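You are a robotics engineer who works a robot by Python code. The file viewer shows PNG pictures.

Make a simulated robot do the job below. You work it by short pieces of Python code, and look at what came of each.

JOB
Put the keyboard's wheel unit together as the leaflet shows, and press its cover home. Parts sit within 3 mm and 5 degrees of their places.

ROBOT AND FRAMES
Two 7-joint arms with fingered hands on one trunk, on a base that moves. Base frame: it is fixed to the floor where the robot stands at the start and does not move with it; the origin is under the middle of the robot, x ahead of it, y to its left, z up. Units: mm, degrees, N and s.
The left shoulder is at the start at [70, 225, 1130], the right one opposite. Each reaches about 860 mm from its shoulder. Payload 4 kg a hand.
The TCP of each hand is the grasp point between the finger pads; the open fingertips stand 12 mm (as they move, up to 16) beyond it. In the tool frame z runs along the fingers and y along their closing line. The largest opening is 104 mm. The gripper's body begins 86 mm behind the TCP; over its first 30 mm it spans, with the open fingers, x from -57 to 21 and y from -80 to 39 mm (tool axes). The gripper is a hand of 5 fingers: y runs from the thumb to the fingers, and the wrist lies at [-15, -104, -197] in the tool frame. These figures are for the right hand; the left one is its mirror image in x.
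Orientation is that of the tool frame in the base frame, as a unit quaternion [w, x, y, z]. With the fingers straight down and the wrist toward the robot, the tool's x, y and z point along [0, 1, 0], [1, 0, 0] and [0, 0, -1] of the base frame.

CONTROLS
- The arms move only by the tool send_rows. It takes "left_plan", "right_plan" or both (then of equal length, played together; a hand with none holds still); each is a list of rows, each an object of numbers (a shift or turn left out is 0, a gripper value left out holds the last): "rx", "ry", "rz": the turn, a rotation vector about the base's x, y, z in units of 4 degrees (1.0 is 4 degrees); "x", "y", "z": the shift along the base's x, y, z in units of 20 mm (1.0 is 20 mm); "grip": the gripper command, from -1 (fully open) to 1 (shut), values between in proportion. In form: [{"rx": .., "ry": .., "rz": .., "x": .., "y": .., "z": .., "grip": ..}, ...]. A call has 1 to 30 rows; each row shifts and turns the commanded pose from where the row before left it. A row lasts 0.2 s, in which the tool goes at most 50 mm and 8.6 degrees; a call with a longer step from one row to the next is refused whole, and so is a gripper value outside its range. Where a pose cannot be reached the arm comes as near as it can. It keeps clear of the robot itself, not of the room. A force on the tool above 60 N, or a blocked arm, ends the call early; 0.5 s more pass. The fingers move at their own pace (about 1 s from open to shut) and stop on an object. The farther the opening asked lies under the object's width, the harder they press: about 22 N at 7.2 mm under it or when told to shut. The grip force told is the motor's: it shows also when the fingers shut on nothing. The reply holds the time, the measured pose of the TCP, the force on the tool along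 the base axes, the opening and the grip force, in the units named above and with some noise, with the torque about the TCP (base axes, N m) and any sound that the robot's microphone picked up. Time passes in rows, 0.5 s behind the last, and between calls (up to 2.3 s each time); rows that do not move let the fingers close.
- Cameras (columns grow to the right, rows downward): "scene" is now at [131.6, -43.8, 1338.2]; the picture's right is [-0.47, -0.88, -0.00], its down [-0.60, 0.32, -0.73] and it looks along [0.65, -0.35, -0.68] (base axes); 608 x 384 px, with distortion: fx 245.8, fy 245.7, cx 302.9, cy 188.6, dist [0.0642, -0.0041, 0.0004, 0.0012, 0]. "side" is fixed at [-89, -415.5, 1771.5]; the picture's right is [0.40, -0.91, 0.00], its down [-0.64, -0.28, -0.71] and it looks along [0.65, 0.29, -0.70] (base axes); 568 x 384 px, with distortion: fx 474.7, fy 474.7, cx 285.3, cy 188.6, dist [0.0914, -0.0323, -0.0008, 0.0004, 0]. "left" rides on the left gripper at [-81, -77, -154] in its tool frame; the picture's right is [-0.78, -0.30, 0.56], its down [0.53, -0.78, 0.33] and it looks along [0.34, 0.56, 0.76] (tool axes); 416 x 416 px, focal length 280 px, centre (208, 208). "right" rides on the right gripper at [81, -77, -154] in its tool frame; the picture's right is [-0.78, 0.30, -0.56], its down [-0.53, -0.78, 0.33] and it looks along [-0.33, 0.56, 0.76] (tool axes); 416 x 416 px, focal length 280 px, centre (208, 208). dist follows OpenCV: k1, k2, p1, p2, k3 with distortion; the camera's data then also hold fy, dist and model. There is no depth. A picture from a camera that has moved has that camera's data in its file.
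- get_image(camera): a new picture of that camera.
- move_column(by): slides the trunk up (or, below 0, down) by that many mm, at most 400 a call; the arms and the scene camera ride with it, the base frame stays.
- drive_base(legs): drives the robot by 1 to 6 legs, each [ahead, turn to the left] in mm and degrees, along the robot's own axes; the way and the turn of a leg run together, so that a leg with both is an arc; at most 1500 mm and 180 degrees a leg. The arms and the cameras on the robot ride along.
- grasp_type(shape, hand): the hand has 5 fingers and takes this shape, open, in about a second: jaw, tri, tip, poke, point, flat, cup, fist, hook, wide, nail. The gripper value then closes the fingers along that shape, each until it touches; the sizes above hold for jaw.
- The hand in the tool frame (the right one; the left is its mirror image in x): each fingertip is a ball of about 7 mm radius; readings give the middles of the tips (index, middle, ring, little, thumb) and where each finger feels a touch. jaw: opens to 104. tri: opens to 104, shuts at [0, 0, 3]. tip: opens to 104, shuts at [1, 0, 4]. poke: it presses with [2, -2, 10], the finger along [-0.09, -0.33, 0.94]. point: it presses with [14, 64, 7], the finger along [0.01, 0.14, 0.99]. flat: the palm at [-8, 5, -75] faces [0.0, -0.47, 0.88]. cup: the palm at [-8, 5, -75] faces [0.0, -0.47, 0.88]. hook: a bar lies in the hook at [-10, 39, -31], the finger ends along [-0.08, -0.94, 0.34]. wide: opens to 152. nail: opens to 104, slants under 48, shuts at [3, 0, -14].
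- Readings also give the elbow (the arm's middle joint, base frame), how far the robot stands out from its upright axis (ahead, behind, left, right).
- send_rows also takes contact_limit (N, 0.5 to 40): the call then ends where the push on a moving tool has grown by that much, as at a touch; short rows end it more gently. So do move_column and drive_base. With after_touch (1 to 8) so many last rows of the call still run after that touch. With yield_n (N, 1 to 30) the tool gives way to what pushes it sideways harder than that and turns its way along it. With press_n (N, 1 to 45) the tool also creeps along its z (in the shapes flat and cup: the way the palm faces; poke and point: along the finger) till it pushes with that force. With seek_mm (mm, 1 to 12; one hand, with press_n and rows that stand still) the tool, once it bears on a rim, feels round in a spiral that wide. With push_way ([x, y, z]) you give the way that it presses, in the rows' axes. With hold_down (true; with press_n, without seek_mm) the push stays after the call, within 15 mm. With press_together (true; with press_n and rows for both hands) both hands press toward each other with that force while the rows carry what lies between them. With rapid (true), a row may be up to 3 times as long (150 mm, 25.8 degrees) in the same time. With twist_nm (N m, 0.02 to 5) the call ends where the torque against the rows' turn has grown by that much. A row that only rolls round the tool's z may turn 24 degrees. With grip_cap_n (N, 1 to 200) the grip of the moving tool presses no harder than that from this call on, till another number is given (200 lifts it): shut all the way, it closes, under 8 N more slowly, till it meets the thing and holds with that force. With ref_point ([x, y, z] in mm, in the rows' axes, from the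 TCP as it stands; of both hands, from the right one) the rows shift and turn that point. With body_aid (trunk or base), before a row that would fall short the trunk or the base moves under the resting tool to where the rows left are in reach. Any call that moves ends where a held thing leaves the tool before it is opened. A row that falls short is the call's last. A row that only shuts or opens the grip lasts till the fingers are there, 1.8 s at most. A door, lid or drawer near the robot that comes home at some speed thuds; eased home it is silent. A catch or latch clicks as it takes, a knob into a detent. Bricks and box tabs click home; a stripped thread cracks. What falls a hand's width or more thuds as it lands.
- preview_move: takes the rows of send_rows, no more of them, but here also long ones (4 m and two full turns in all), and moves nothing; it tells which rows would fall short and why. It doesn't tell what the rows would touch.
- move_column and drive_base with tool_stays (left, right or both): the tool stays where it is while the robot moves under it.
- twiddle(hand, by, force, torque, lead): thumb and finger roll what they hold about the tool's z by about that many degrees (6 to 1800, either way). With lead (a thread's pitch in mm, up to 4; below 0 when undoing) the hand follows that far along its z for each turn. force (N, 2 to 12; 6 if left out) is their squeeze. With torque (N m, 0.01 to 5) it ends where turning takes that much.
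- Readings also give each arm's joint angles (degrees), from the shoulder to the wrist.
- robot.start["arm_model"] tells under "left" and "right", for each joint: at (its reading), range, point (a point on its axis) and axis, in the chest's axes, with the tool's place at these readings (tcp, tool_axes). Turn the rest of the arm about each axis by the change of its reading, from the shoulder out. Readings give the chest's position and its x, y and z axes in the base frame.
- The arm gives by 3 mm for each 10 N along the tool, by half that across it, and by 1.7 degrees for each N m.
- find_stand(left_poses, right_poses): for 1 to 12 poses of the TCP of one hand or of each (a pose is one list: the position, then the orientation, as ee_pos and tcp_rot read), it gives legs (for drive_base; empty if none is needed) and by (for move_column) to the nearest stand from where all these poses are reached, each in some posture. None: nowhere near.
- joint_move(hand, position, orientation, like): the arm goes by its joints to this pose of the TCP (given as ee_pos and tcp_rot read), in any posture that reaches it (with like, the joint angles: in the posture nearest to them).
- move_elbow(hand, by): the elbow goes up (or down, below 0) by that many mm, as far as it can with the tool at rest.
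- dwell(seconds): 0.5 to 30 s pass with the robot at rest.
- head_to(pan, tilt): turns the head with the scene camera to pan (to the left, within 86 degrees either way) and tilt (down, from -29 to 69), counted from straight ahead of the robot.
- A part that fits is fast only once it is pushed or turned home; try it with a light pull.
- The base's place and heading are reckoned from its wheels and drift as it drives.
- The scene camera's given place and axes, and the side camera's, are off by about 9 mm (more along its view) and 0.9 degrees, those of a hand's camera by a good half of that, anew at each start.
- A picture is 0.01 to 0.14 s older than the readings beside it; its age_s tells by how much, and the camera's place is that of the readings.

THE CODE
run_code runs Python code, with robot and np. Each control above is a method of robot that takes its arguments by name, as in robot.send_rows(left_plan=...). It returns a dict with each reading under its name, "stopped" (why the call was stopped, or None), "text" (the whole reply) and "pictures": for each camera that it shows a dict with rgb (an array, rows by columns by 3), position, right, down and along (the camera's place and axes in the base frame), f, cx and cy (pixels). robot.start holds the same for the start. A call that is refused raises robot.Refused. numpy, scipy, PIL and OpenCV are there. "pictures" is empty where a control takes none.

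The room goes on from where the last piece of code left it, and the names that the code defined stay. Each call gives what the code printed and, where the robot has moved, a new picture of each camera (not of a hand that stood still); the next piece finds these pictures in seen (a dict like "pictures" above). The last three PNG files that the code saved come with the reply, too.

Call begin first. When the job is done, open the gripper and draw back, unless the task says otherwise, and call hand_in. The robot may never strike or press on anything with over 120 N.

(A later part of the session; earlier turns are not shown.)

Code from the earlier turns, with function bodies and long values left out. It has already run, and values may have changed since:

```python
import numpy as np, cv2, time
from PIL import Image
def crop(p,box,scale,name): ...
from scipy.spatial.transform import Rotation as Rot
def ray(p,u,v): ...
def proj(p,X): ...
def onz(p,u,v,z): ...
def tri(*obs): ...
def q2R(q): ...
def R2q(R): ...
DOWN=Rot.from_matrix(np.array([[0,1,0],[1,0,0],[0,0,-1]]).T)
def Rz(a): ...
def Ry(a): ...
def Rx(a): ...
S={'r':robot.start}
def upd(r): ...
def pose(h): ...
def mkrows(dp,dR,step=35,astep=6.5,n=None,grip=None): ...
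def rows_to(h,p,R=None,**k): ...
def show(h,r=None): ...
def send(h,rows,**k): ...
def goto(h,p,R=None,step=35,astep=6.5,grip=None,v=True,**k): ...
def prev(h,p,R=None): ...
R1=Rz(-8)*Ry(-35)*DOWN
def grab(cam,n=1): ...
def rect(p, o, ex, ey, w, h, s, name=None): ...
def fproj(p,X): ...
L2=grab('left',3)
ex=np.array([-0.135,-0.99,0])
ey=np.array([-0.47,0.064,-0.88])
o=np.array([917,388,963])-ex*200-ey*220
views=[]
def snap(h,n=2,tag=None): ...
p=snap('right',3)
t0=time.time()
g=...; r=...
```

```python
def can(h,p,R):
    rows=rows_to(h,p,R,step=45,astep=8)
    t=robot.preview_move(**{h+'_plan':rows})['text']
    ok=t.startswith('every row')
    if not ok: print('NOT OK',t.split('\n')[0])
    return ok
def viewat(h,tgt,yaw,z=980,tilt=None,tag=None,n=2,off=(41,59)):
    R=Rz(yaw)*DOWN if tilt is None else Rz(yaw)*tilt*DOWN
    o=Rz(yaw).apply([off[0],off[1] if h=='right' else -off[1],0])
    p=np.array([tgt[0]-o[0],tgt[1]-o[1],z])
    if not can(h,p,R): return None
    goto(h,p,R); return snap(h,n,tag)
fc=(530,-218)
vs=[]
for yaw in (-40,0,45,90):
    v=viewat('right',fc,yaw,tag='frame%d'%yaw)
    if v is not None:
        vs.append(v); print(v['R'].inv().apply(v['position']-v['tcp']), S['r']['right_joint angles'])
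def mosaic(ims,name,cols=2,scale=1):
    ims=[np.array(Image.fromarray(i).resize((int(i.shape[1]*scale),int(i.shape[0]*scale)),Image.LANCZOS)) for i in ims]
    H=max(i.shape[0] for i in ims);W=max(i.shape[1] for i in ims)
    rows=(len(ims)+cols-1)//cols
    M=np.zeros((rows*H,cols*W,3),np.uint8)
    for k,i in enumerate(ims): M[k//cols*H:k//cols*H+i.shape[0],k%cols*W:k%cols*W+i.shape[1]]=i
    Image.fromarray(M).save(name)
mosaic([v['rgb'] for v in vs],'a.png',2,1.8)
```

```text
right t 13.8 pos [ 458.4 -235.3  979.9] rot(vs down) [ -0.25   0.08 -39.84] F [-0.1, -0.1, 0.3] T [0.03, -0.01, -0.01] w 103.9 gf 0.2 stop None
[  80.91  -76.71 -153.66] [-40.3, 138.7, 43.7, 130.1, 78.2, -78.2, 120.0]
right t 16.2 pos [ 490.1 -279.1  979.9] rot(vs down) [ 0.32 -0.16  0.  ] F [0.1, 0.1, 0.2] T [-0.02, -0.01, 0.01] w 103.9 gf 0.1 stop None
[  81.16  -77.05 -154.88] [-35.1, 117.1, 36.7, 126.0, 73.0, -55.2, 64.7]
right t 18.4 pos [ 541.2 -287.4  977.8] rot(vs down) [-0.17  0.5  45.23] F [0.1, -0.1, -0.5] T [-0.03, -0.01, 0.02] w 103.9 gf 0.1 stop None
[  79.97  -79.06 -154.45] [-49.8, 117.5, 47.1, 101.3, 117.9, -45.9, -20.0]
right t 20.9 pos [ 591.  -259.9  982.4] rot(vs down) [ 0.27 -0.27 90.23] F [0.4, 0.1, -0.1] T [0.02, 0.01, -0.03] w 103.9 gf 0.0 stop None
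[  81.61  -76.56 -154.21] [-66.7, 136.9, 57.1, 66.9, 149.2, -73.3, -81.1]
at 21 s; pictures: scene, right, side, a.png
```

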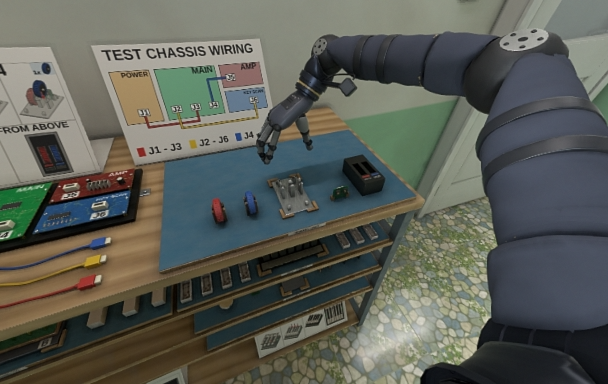

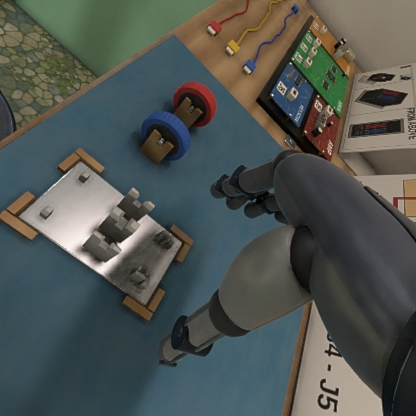

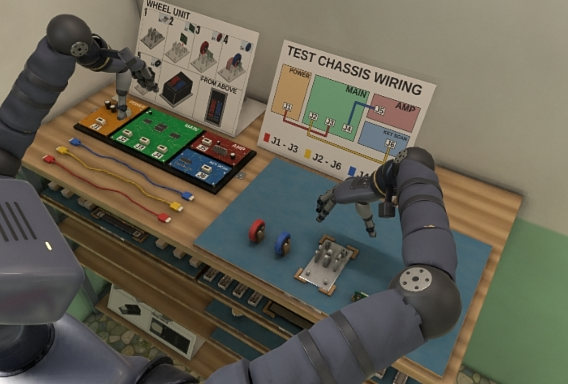

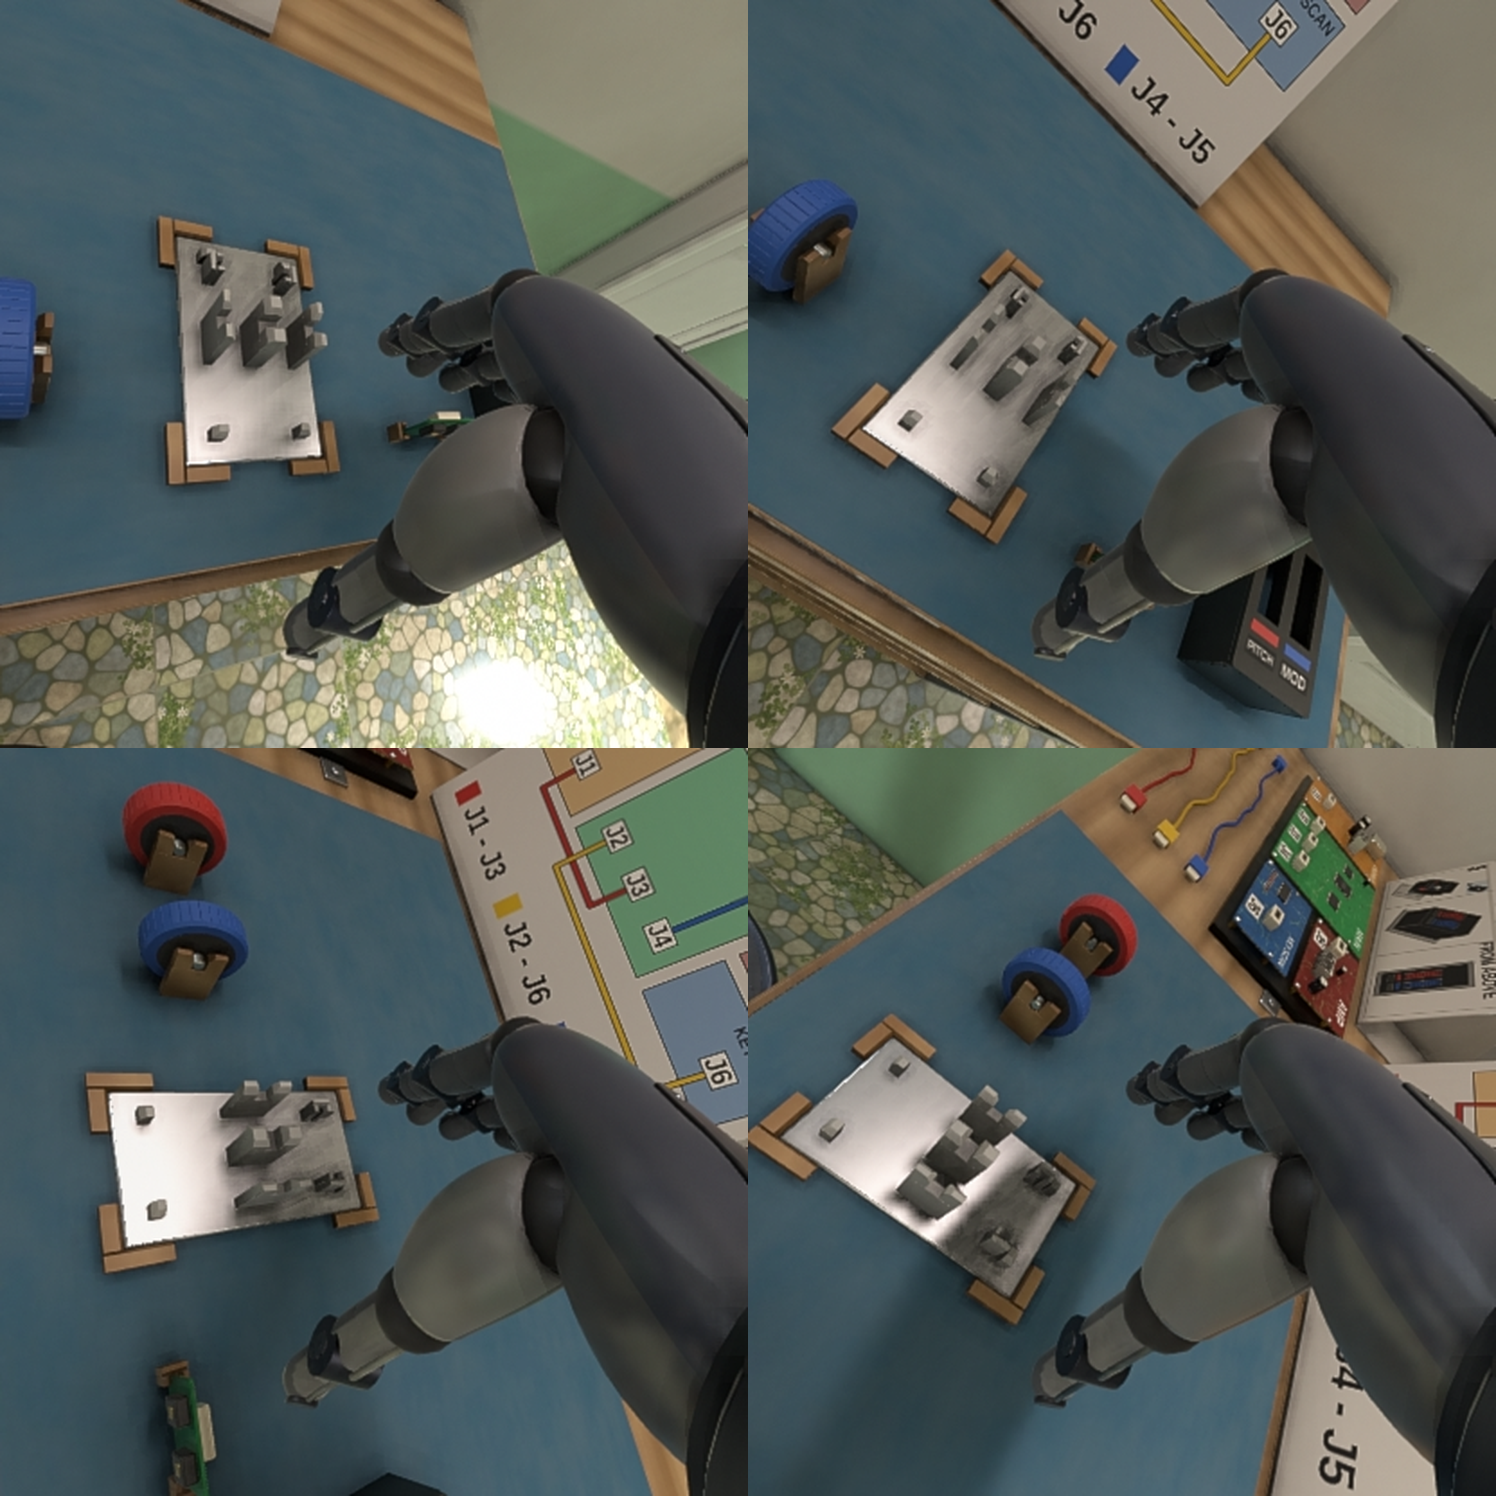

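```python
from PIL import ImageDraw
def zoom(p,box,s,name=None,gamma=1.0,grid=10,pts=None,lines=None):
    x0,y0,x1,y1=box
    rgb=p['rgb'] if isinstance(p,dict) else p
    # pixel centre convention: pixel i covers [i,i+1) ; coordinates printed are continuous
    im=Image.fromarray((255*(rgb/255.)**gamma).astype(np.uint8)).crop(box).resize((int((x1-x0)*s),int((y1-y0)*s)),Image.BICUBIC)
    d=ImageDraw.Draw(im)
    if grid:
        for x in range((x0//grid+1)*grid,x1,grid):
            d.line([((x-x0)*s,0),((x-x0)*s,8)],fill=(255,255,0)); d.text(((x-x0)*s+2,8),str(x),fill=(255,255,0))
        for y in range((y0//grid+1)*grid,y1,grid):
            d.line([(0,(y-y0)*s),(8,(y-y0)*s)],fill=(255,255,0)); d.text((10,(y-y0)*s-5),str(y),fill=(255,255,0))
    if pts is not None:
        for u,v in fproj(p,pts):
            X,Y=(u-x0)*s,(v-y0)*s; d.ellipse([X-2,Y-2,X+2,Y+2],fill=(255,0,255))
    if lines is not None:
        for L in lines:
            col=(0,255,0)
            if isinstance(L,tuple) and len(L)==2 and isinstance(L[1],tuple): L,col=L
            uv=(fproj(p,L)-[x0,y0])*s; d.line([tuple(a) for a in uv],fill=col,width=1)
    if name: im.save(name)
    return np.array(im)
zoom(vs[0],(70,110,210,280),8,'a.png',0.8);zoom(vs[1],(40,130,210,310),8,'b.png',0.8);zoom(vs[2],(40,165,220,300),8,'c.png',0.8);
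```

```text
at 21 s; pictures: a.png, b.png, c.png
```

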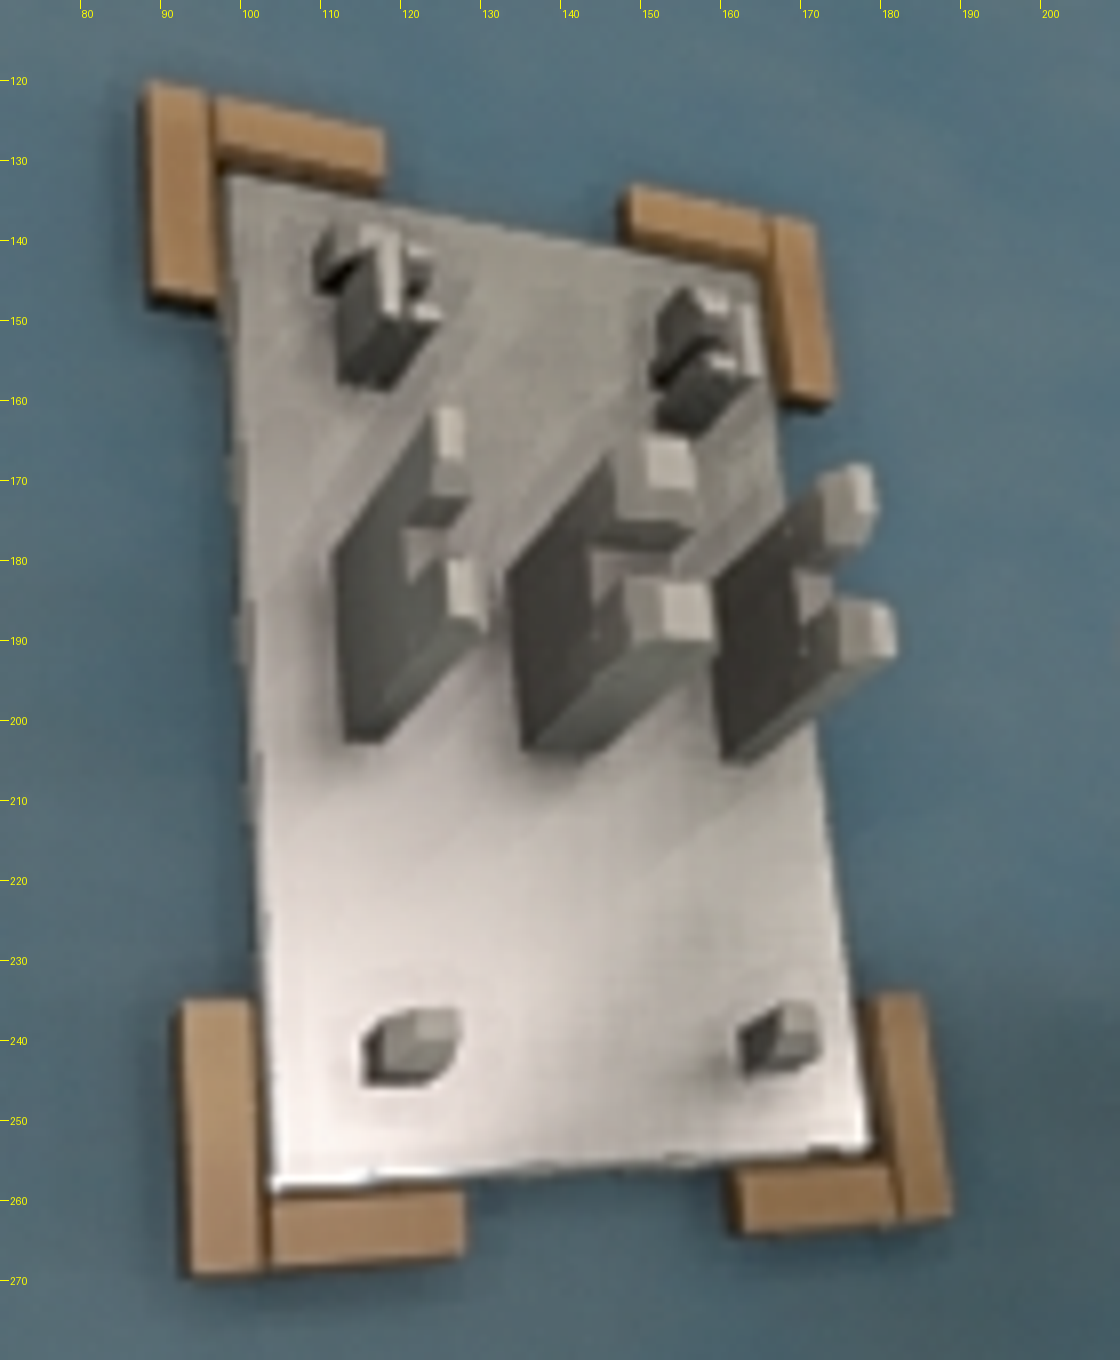

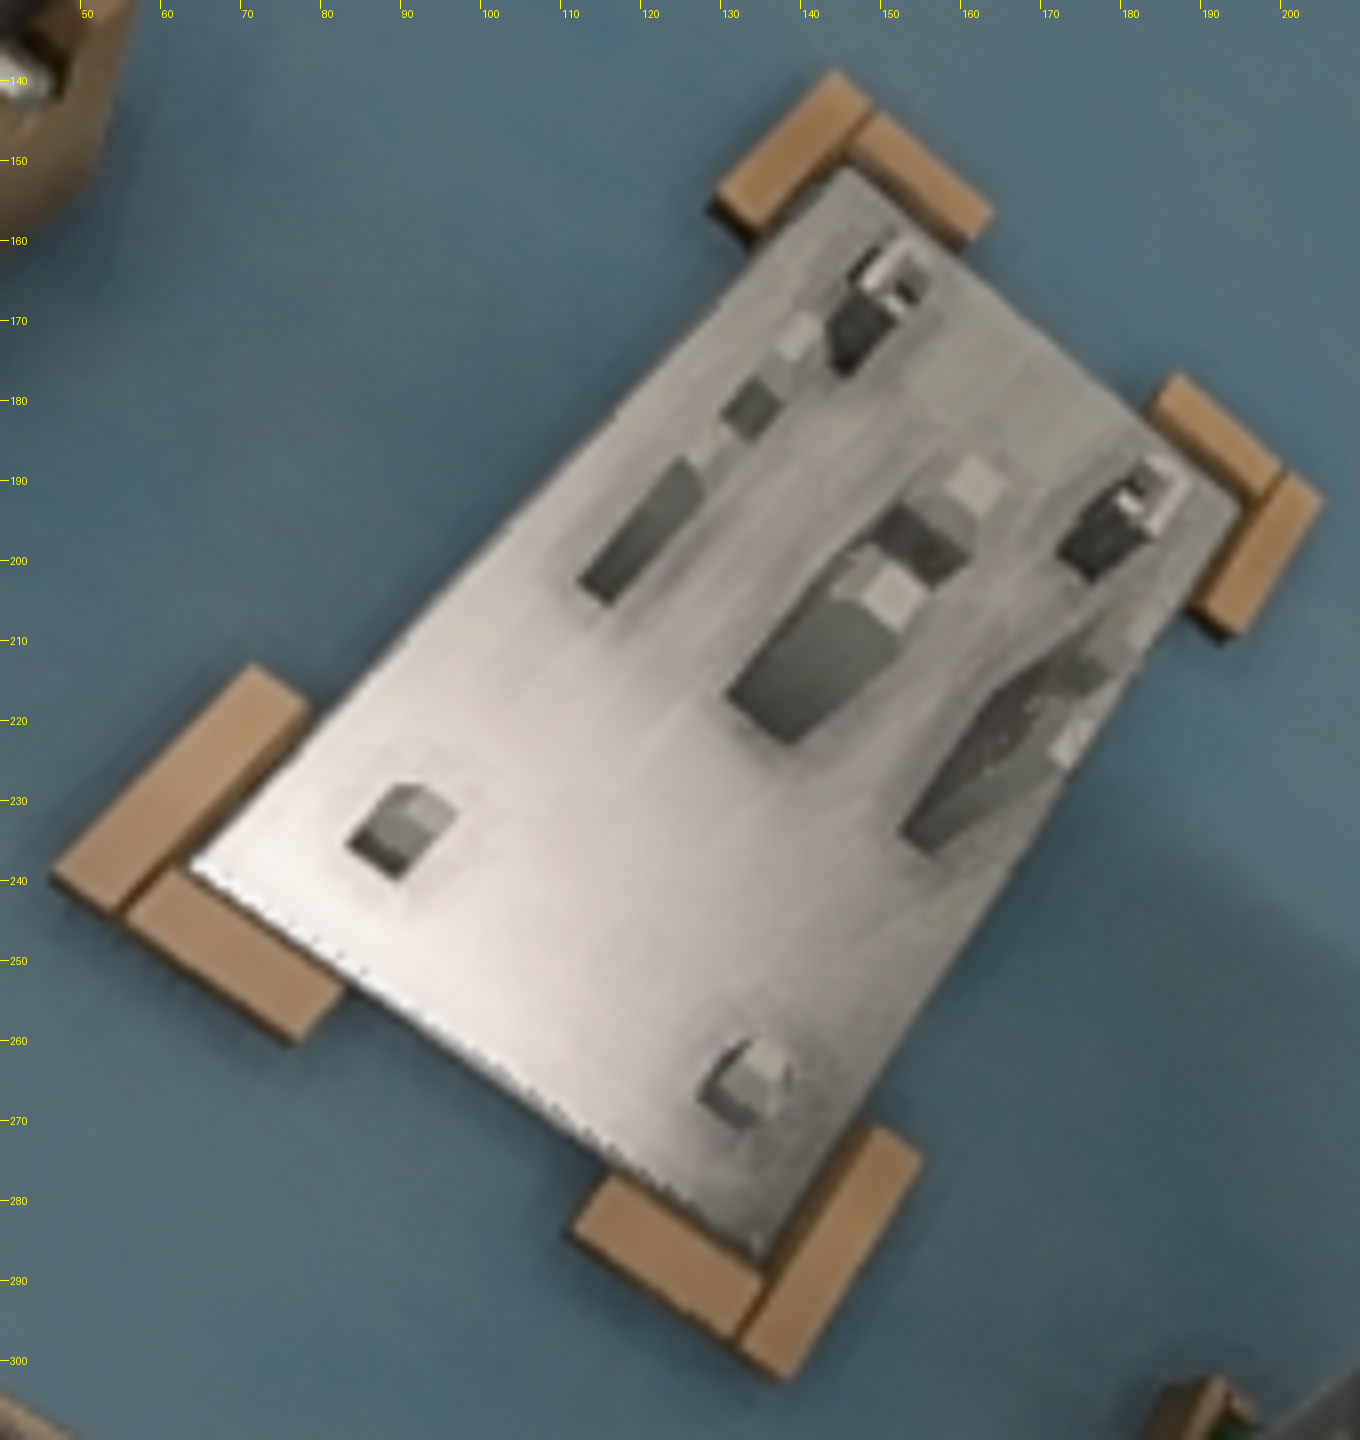

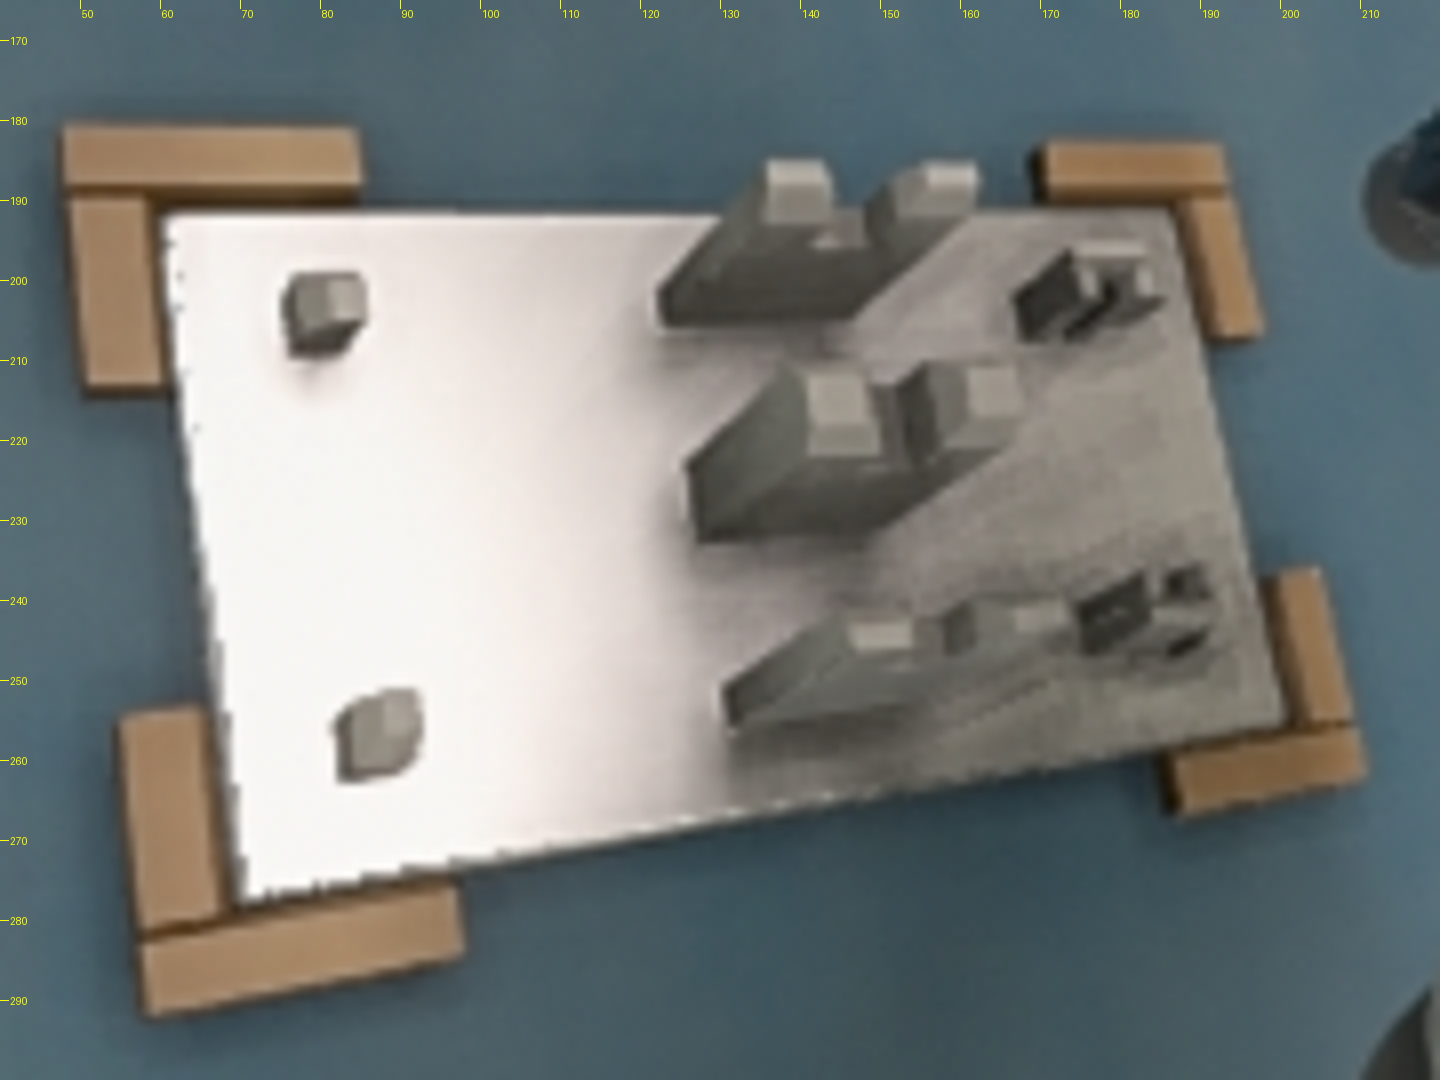

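```python
zoom(vs[3],(0,140,200,330),7,'a.png',0.8);zoom(views[0],(0,110,170,270),8,'b.png',0.8);
```

```text
at 21 s; pictures: a.png, b.png
```

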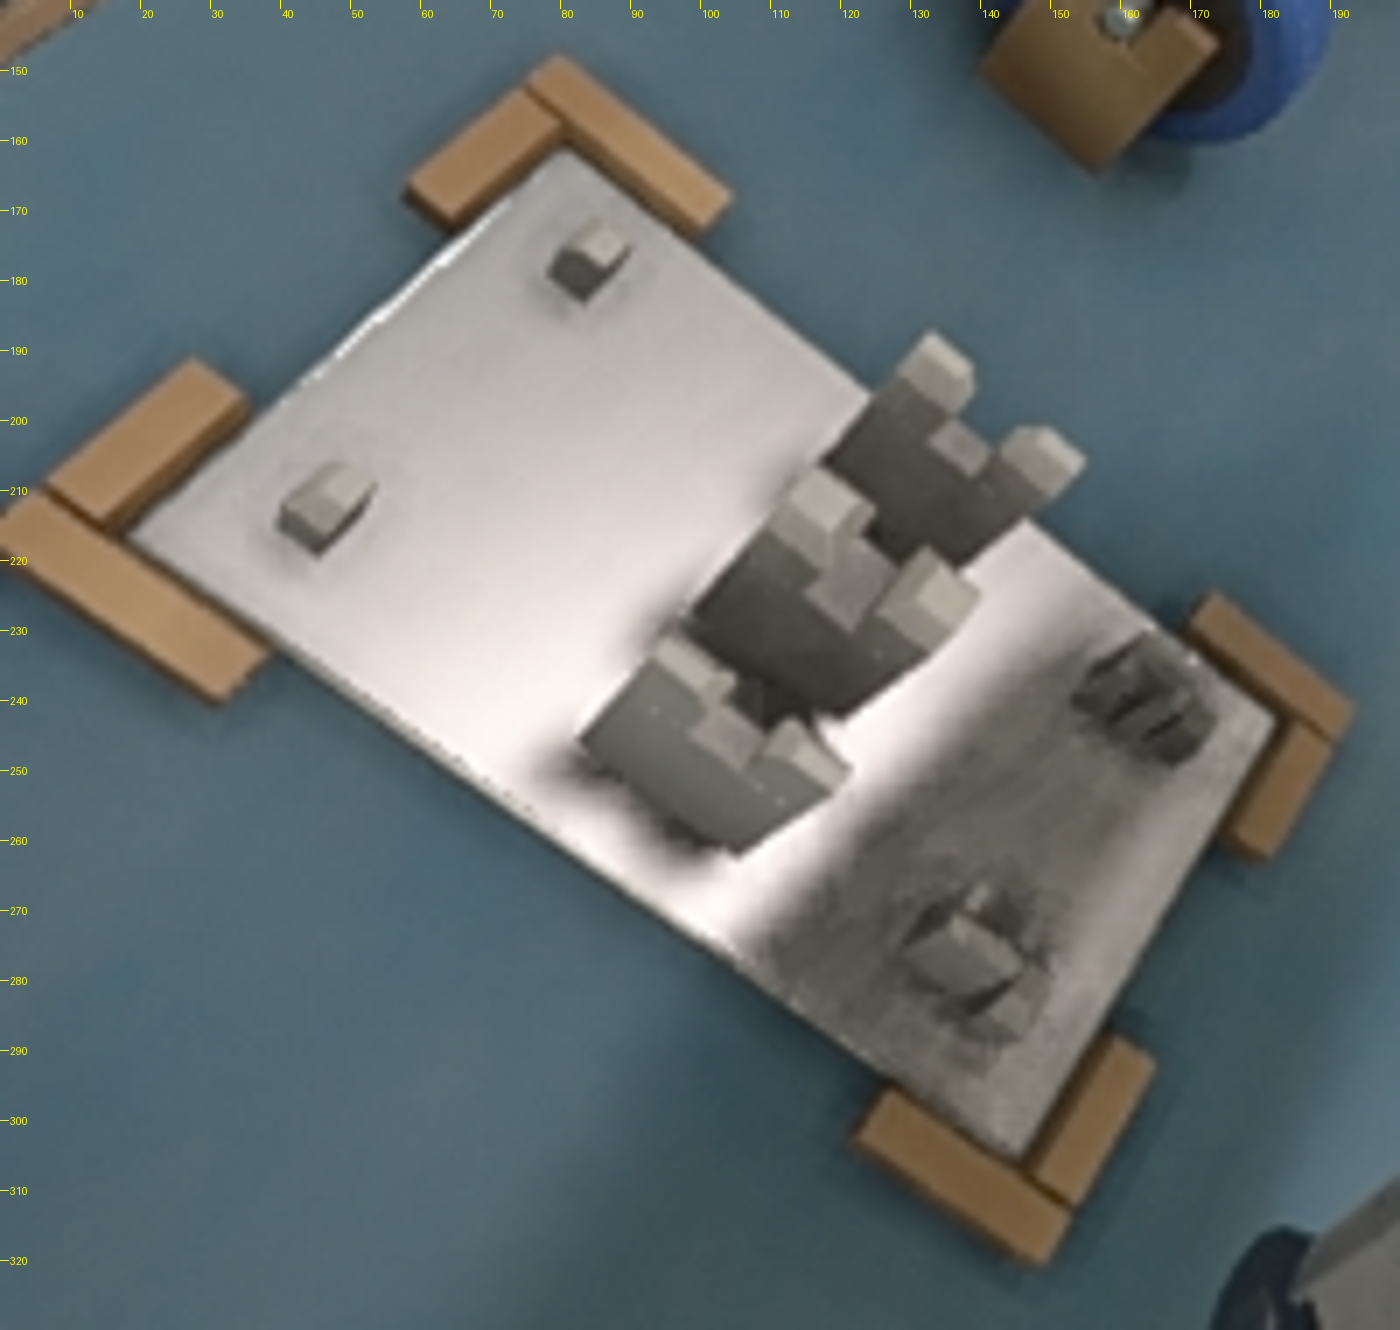

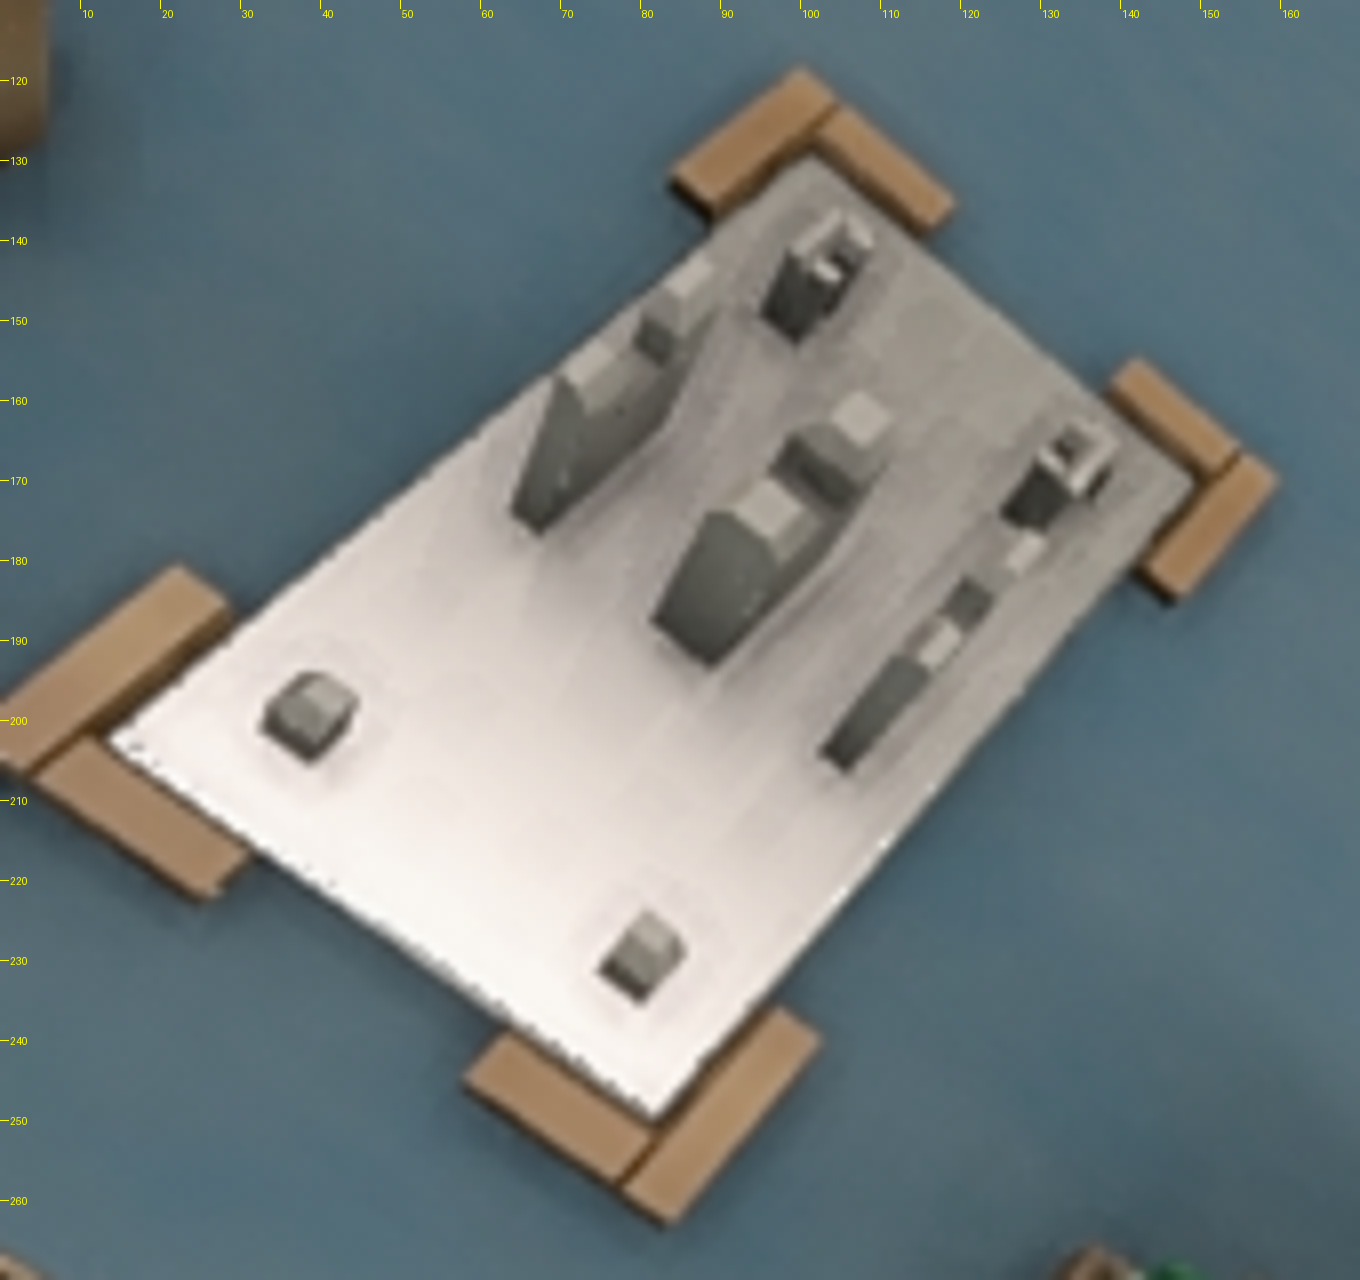

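```python
from scipy.optimize import least_squares
def picks(p,x0,y0,s,d):
    p.setdefault('obs',{}).update({k:(x0+u/s,y0+v/s) for k,(u,v) in d.items()})
picks(vs[0],70,110,8,dict(jBL=(146,80),jBLe=(384,130),jBLs=(152,290),jBR=(815,220),jBRe=(629,183),jBRs=(835,397),jFL=(192,1274),jFLe=(467,1254),jFLs=(181,1000),jFR=(954,1216),jFRe=(743,1233),jFRs=(920,992),pBL=(226,174),pBR=(757,270),pFL=(273,1191),pFR=(872,1148),Lb=(448,432),Lf=(463,587),Mb=(669,461),Mf=(686,609),Rb=(861,490),Rf=(880,627),gL=(436,1022),gR=(797,1018)))
picks(vs[1],40,130,8,dict(jBL=(836,67),jBLe=(996,210),jBLs=(716,190),jBR=(1324,499),jBRe=(1179,370),jBRs=(1238,632),jFL=(52,869),jFLe=(297,1041),jFLs=(253,661),jFR=(787,1381),jFRe=(572,1226),jFRs=(924,1159),pBL=(846,166),pBR=(1243,509),pFL=(187,865),pFR=(760,1257),Lb=(797,337),Mb=(975,484),Mf=(893,596),Rf=(1072,742),gL=(430,810),gR=(765,1058)))
picks(vs[2],40,165,8,dict(jBL=(1222,143),jBLe=(1265,337),jBLs=(1043,144),jBR=(1368,773),jBRe=(1320,567),jBRs=(1181,812),jFL=(63,124),jFLe=(85,385),jFLs=(358,128),jFR=(146,1017),jFRe=(119,716),jFRs=(466,955),pBL=(1171,210),pBR=(1288,724),pFL=(164,214),pFR=(243,903),Lb=(951,176),Lf=(797,174),Mb=(993,390),Mf=(837,400),Rb=(1041,617),Rf=(881,634),gL=(345,291),gR=(402,710)))
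picks(vs[3],0,140,7,dict(jFL=(560,53),jFLe=(407,183),jFLs=(734,195),jFRe=(195,357),jFRs=(222,702),jBL=(1357,709),jBLs=(1215,591),jBLe=(1268,859),jBR=(1043,1266),jBRe=(1156,1062),jBRs=(856,1133),pFL=(565,150),pFR=(127,537),pBL=(1277,718),pBR=(1017,1153),Lf=(942,358),Lb=(1056,452),Mf=(825,497),Mb=(943,589),Rf=(678,662),Rb=(819,767),gL=(603,243),gR=(350,483)))
picks(views[0],0,110,8,dict(jBL=(801,65),jBLe=(957,202),jBLs=(673,169),jBR=(1280,479),jBRe=(1137,356),jBRs=(1177,596),jFLe=(207,898),jFLs=(179,564),jFR=(671,1223),jFRe=(466,1075),jFRs=(823,1040),pBL=(812,156),pBR=(1193,482),pFL=(107,738),pFR=(654,1117),Lb=(688,277),Lf=(590,368),Mb=(860,417),Mf=(768,507),Rb=(1026,551),Rf=(936,642),gL=(333,693),gR=(655,931)))
def camM(p):
    M=np.stack([p['right'],p['down'],p['along']],1); return Rot.from_matrix(M).as_matrix()
for v in views:
    print(v['R'].inv().apply(v['position']-v['tcp']),np.degrees((v['R'].inv()*Rot.from_matrix(camM(v))).as_rotvec()))
def corr(p,c,mode='cam',e=None):
    q=dict(p); M=camM(p); pos=np.array(p['position'],float)
    if mode=='tcp': pos=p['tcp']+p['R'].apply([81,-77,-154])
    pos=pos+M@c[:3]; M=M@Rot.from_rotvec(np.radians(c[3:6])).as_matrix()
    if e is not None:
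        pos=pos+e[:3]; M=Rot.from_rotvec(np.radians(e[3:6])).as_matrix()@M
    q['position']=pos; q['right'],q['down'],q['along']=M.T
    return q
def BA(V,mode='cam',sp=None,sr=0.1):
    names=sorted({k for v in V for k in v['obs']}); names=[k for k in names if sum(k in v['obs'] for v in V)>=2]
    X0=np.array([tri(*[(v,*v['obs'][k]) for v in V if k in v['obs']])[0] for k in names])
    ne=6*len(V) if sp else 0
    def res(x):
        c=x[:6];E=x[6:6+ne].reshape(-1,6);X=x[6+ne:].reshape(-1,3);r=[]
        for i,v in enumerate(V):
            q=corr(v,c,mode,E[i] if sp else None); idx=[j for j,k in enumerate(names) if k in v['obs']]
            r.append(((fproj(q,X[idx])-np.array([v['obs'][names[j]] for j in idx]))/0.25).ravel())
        r.append(c/np.array([3,3,3,.4,.4,.4]))
        if sp: r.append((E/np.array([sp]*3+[sr]*3)).ravel())
        return np.concatenate(r)
    s=least_squares(res,np.r_[np.zeros(6+ne),X0.ravel()],loss='soft_l1',f_scale=2)
    n=len(s.fun)-6-ne
    cov=np.linalg.inv(s.jac.T@s.jac)
    print(mode,'rms px',np.sqrt(np.mean(s.fun[:n]**2))*.25,'c',s.x[:6],'sd',np.sqrt(np.diag(cov)[:6]))
    if sp: print(s.x[6:6+ne].reshape(-1,6))
    return s.x[:6],dict(zip(names,s.x[6+ne:].reshape(-1,3))),s.x[6:6+ne].reshape(-1,6)
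c1,X1,_=BA(views,'cam'); c2,X2,_=BA(views,'tcp'); c3,X3,E3=BA(views,'cam',sp=0.7)
for k in X1: print(k,X1[k],X2[k],X3[k])
```

```text
[  79.2   -77.51 -153.8 ] [-38.36  38.44 143.4 ]
[  80.91  -76.71 -153.66] [-38.63  38.6  143.68]
[  81.16  -77.05 -154.88] [-38.45  38.34 143.5 ]
[  79.97  -79.06 -154.45] [-38.48  38.59 143.61]
[  81.61  -76.56 -154.21] [-38.9   38.71 143.52]
cam rms px 0.5893807643103162 c [ 35.05 -17.6  -48.84   0.17   0.04   0.35] sd [3.47 2.13 4.7  0.15 0.09 0.08]
tcp rms px 0.35036663340735746 c [ 1.69 -0.51  2.15 -0.17 -0.22  0.11] sd [1.52 1.   2.03 0.15 0.09 0.08]
cam rms px 0.19728114540918135 c [ 1.52  2.15  0.06  0.22 -0.22  0.22] sd [1.95 1.68 2.5  0.24 0.17 0.3 ]
[[-0.22  0.55  0.38  0.   -0.02 -0.09]
 [ 0.03 -0.9  -0.85  0.07  0.02 -0.09]
 [-0.47 -0.07  0.16 -0.03  0.03  0.02]
 [ 0.06  1.08  0.22  0.02 -0.14  0.16]
 [ 0.63 -0.59 -0.02 -0.02  0.08  0.02]]
Lb [ 552.19 -217.32  990.71] [ 551.44 -216.62  932.55] [ 551.48 -216.93  930.73]
Lf [ 534.72 -215.18  990.38] [ 534.35 -214.42  932.83] [ 534.04 -214.81  930.96]
Mb [ 548.04 -241.77  991.92] [ 547.39 -240.28  933.8 ] [ 547.52 -241.02  931.8 ]
Mf [ 530.89 -239.37  991.51] [ 530.87 -238.05  933.43] [ 530.61 -238.76  931.28]
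Rb [ 545.15 -266.41  991.17] [ 544.98 -264.26  932.71] [ 545.   -265.46  930.6 ]
Rf [ 527.01 -263.8   991.91] [ 527.44 -261.7   933.15] [ 527.28 -262.86  930.99]
gL [ 495.02 -212.6   966.25] [ 496.02 -212.01  908.66] [ 495.1  -212.22  906.47]
gR [ 489.1  -255.16  965.94] [ 490.21 -253.38  908.64] [ 489.38 -254.35  906.03]
jBL [ 617.14 -205.95  955.25] [ 614.76 -205.54  897.17] [ 615.3  -205.57  895.76]
jBLe [ 612.36 -233.97  955.9 ] [ 610.43 -232.9   897.43] [ 611.13 -233.32  895.77]
jBLs [ 589.19 -202.01  954.67] [ 587.32 -201.73  896.93] [ 587.65 -201.73  895.34]
jBR [ 603.57 -294.86  956.24] [ 602.46 -292.14  897.53] [ 603.06 -293.44  895.68]
jBRe [ 607.51 -266.94  956.36] [ 605.8  -264.89  897.93] [ 606.53 -265.78  896.12]
jBRs [ 575.35 -290.29  956.07] [ 574.81 -287.88  897.5 ] [ 575.18 -289.17  895.36]
jFL [ 475.98 -186.19  955.01] [ 477.23 -186.53  898.27] [ 475.98 -186.39  896.18]
jFLe [ 471.81 -214.29  955.17] [ 473.31 -213.78  898.3 ] [ 472.1  -214.02  895.79]
jFLs [ 504.14 -190.15  954.98] [ 504.45 -190.24  898.41] [ 503.64 -190.16  896.37]
jFR [ 463.04 -275.6   954.81] [ 464.52 -272.64  899.94] [ 463.62 -274.26  895.84]
jFRe [ 467.2  -247.04  956.  ] [ 468.99 -245.65  898.57] [ 467.75 -246.49  895.82]
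jFRs [ 491.19 -279.14  955.76] [ 492.43 -276.9   898.02] [ 491.7  -278.21  895.29]
pBL [ 606.67 -214.1   952.59] [ 603.9  -213.29  895.53] [ 604.43 -213.44  893.93]
pBR [ 595.34 -284.23  954.67] [ 594.2 -281.9  896. ] [ 594.86 -283.08  894.07]
pFL [ 483.16 -196.2   952.56] [ 484.31 -196.22  895.63] [ 483.24 -196.18  893.13]
pFR [ 473.47 -267.34  954.05] [ 475.11 -265.45  896.48] [ 474.11 -266.66  893.55]
at 21 s; pictures: none, as the robot has not moved
```

```python
goto('right',pose('right')[0]+[0,0,25])
wv=[]
for yaw,tg in ((70,(550,-125)),(30,(550,-125)),(-10,(560,-130)),(-40,(555,-115))):
    v=viewat('right',tg,yaw,z=1005,tag='wheel%d'%yaw)
    if v is not None:
        wv.append(v); print(v['R'].inv().apply(v['position']-v['tcp']), S['r']['right_joint angles'])
mosaic([v['rgb'] for v in wv],'a.png',2,1.8)
```

```text
right t 22.1 pos [ 590.  -259.  1007.5] rot(vs down) [ 0.18 -0.18 90.23] F [0.3, -0.2, 0.6] T [0.03, 0.0, -0.02] w 103.9 gf 0.1 stop None
right t 23.4 pos [ 592.2 -185.2 1005.5] rot(vs down) [-0.26  0.09 69.85] F [0.1, -0.5, 0.2] T [-0.01, -0.01, -0.01] w 103.9 gf 0.0 stop None
[  79.94  -77.65 -154.24] [-57.8, 139.4, 51.9, 81.8, 144.8, -52.5, -51.6]
right t 25.7 pos [ 544.2 -196.4 1003.6] rot(vs down) [ 0.16 -0.33 29.84] F [0.2, -0.5, 0.0] T [-0.01, -0.02, -0.01] w 103.9 gf 0.1 stop None
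[  80.8   -76.07 -153.07] [-35.9, 138.6, 31.1, 110.3, 109.2, -29.0, 20.7]
right t 28.0 pos [ 509.1 -180.  1005.8] rot(vs down) [ -0.16   0.16 -10.3 ] F [-0.9, 0.6, 0.1] T [0.0, 0.0, -0.01] w 103.9 gf 0.0 stop None
[  79.81  -78.28 -153.52] [-40.9, 140.4, 46.8, 121.9, 78.2, -61.3, 90.5]
NOT OK right hand would fall short: row 4 (row 4: joint 1, 2 at its end (1 is at the shoulder); short by 4.0 mm and 2.0 degrees; another posture of the arm reaches the last pose; with body_aid the robot looks for a place from which the rows are in reach)
at 28 s; pictures: scene, right, side, a.png
```

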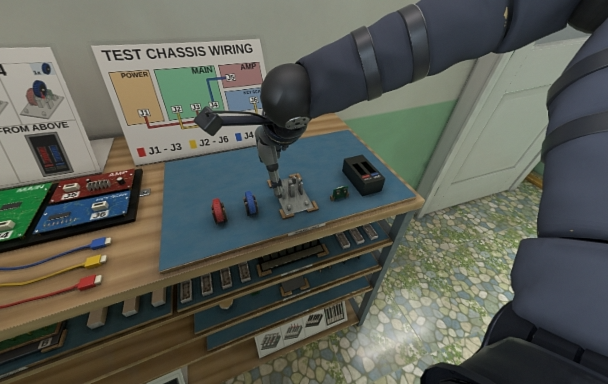

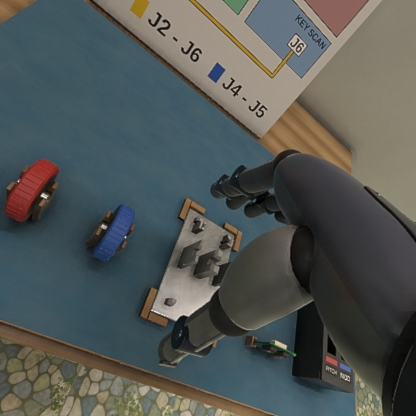

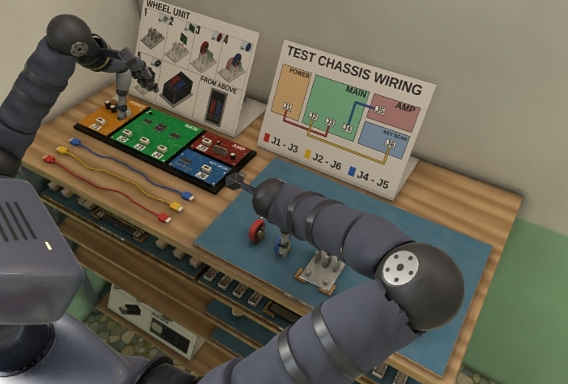

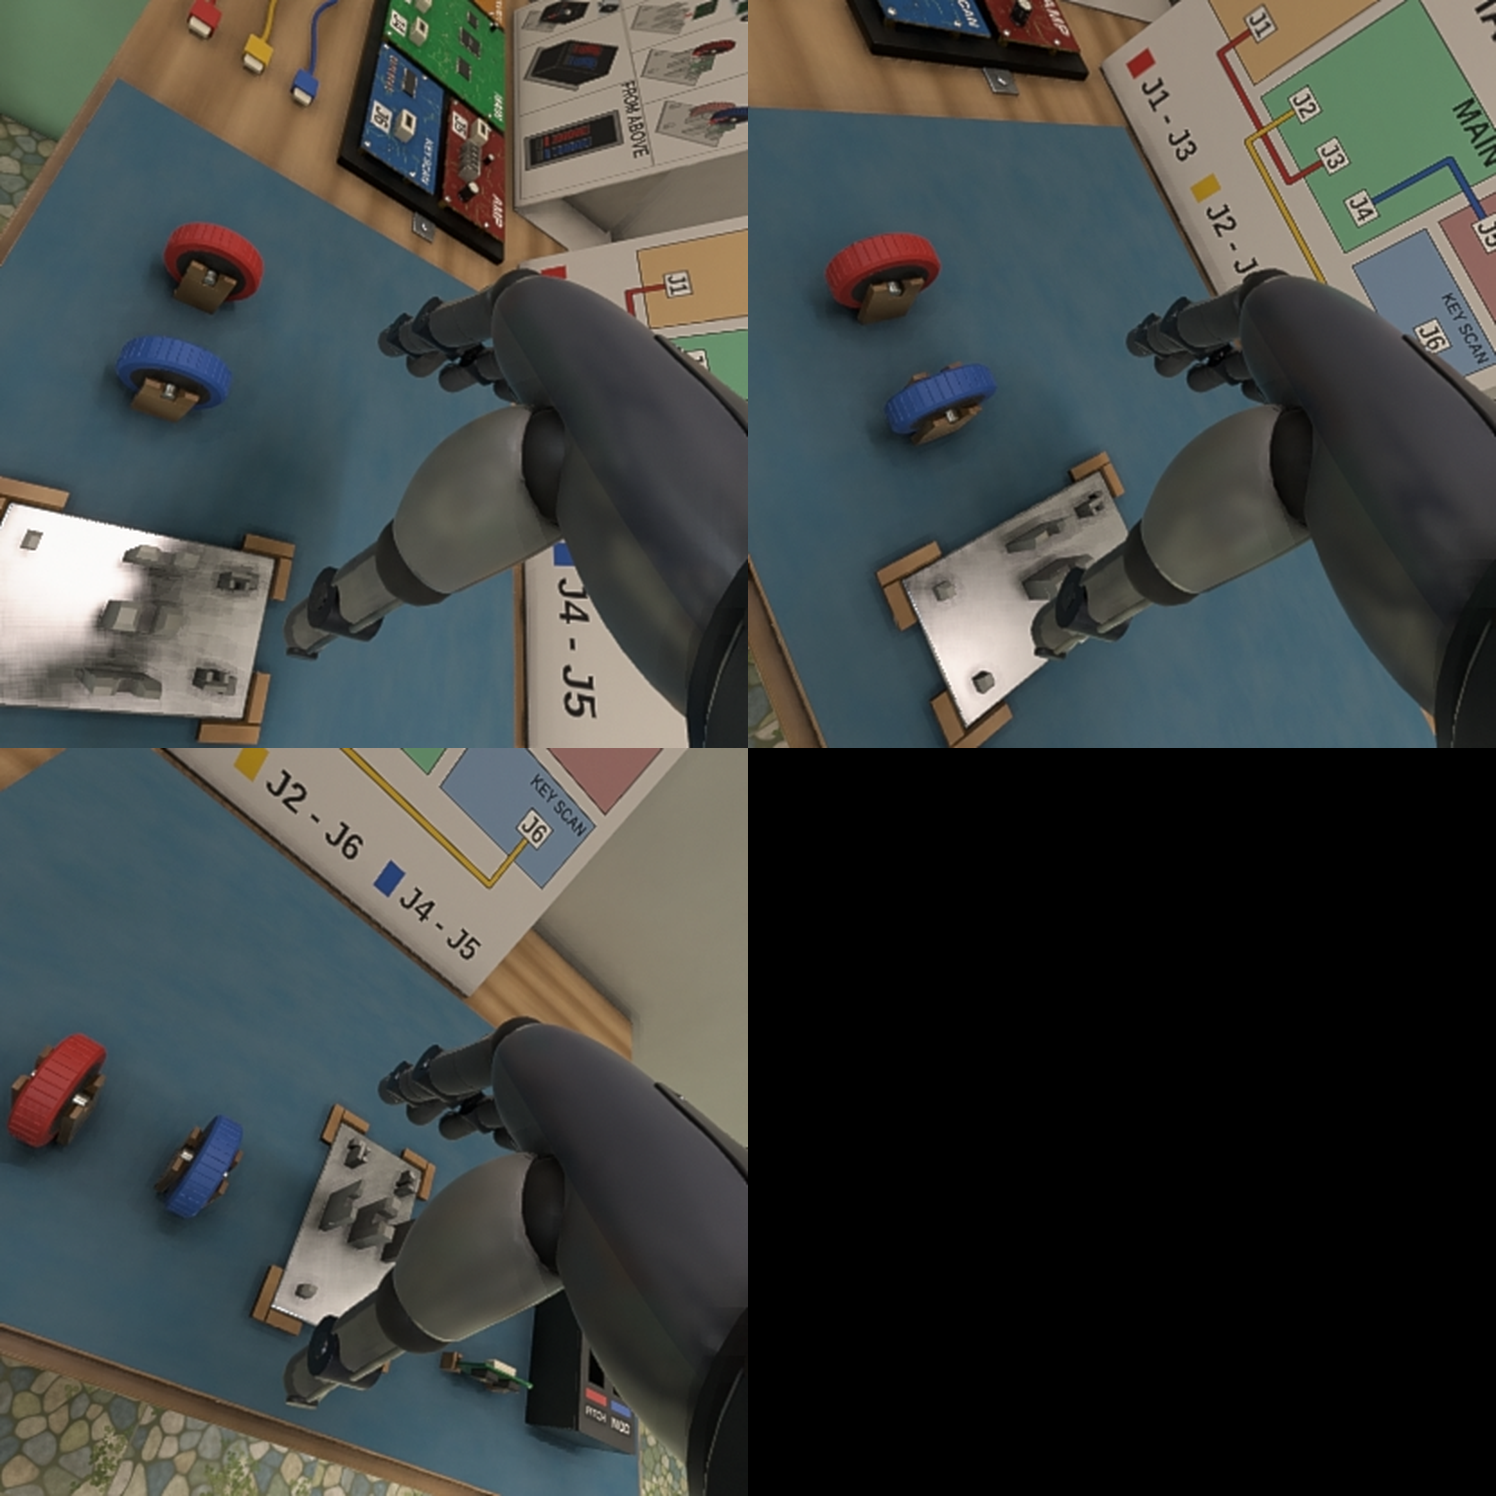

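```python
upd(robot.move_column(by=150)); show('right'); show('left')
bv=[]
for yaw,tg,z in ((-40,(505,-325),990),(0,(505,-335),985),(45,(500,-335),985),(95,(510,-335),985)):
    v=viewat('right',tg,yaw,z=z,tag='board%d'%yaw)
    if v is not None:
        bv.append(v); print(v['R'].inv().apply(v['position']-v['tcp']), S['r']['right_joint angles'])
mosaic([v['rgb'] for v in bv],'a.png',2,1.8)
```

```text
right t 30.8 pos [ 507.7 -180.8 1155.1] rot(vs down) [ -0.08   0.24 -10.23] F [-0.8, -0.7, 0.8] T [0.01, 0.01, -0.01] w 103.9 gf 0.0 stop None
left t 30.8 pos [ 603.5  247.7 1300.7] rot(vs down) [0.16 0.   0.08] F [0.7, 0.5, 0.8] T [0.01, 0.01, 0.01] w 103.8 gf 0.1 stop None
right t 32.8 pos [ 436.5 -342.7  989.8] rot(vs down) [ -0.25  -0.08 -39.95] F [-0.6, -0.1, -0.5] T [0.0, 0.0, -0.01] w 103.9 gf 0.1 stop None
[  80.37  -75.91 -153.82] [-53.1, 119.5, 26.2, 132.1, 44.2, -70.9, 121.6]
right t 35.0 pos [ 463.9 -395.   983.6] rot(vs down) [0.   0.32 0.08] F [-0.5, 0.0, 0.4] T [0.01, 0.01, -0.02] w 103.9 gf 0.1 stop None
[  80.08  -77.17 -154.98] [-28.9, 106.1, 0.9, 119.7, 49.6, -32.7, 63.1]
right t 37.3 pos [ 512.7 -407.1  985.1] rot(vs down) [ 0.    0.17 45.23] F [1.0, -0.4, 0.2] T [0.02, -0.05, -0.02] w 103.9 gf 0.1 stop None
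[  79.54  -77.46 -154.72] [-47.8, 141.2, -12.3, 92.3, 42.7, 33.6, 59.6]
NOT OK right hand would fall short: row 7 (row 7: joint 1, 2 at its end (1 is at the shoulder); short by 9.0 mm and 6.0 degrees; another posture of the arm reaches the last pose; with body_aid the robot looks for a place from which the rows are in reach)
at 38 s; pictures: scene, right, left, side, a.png
```

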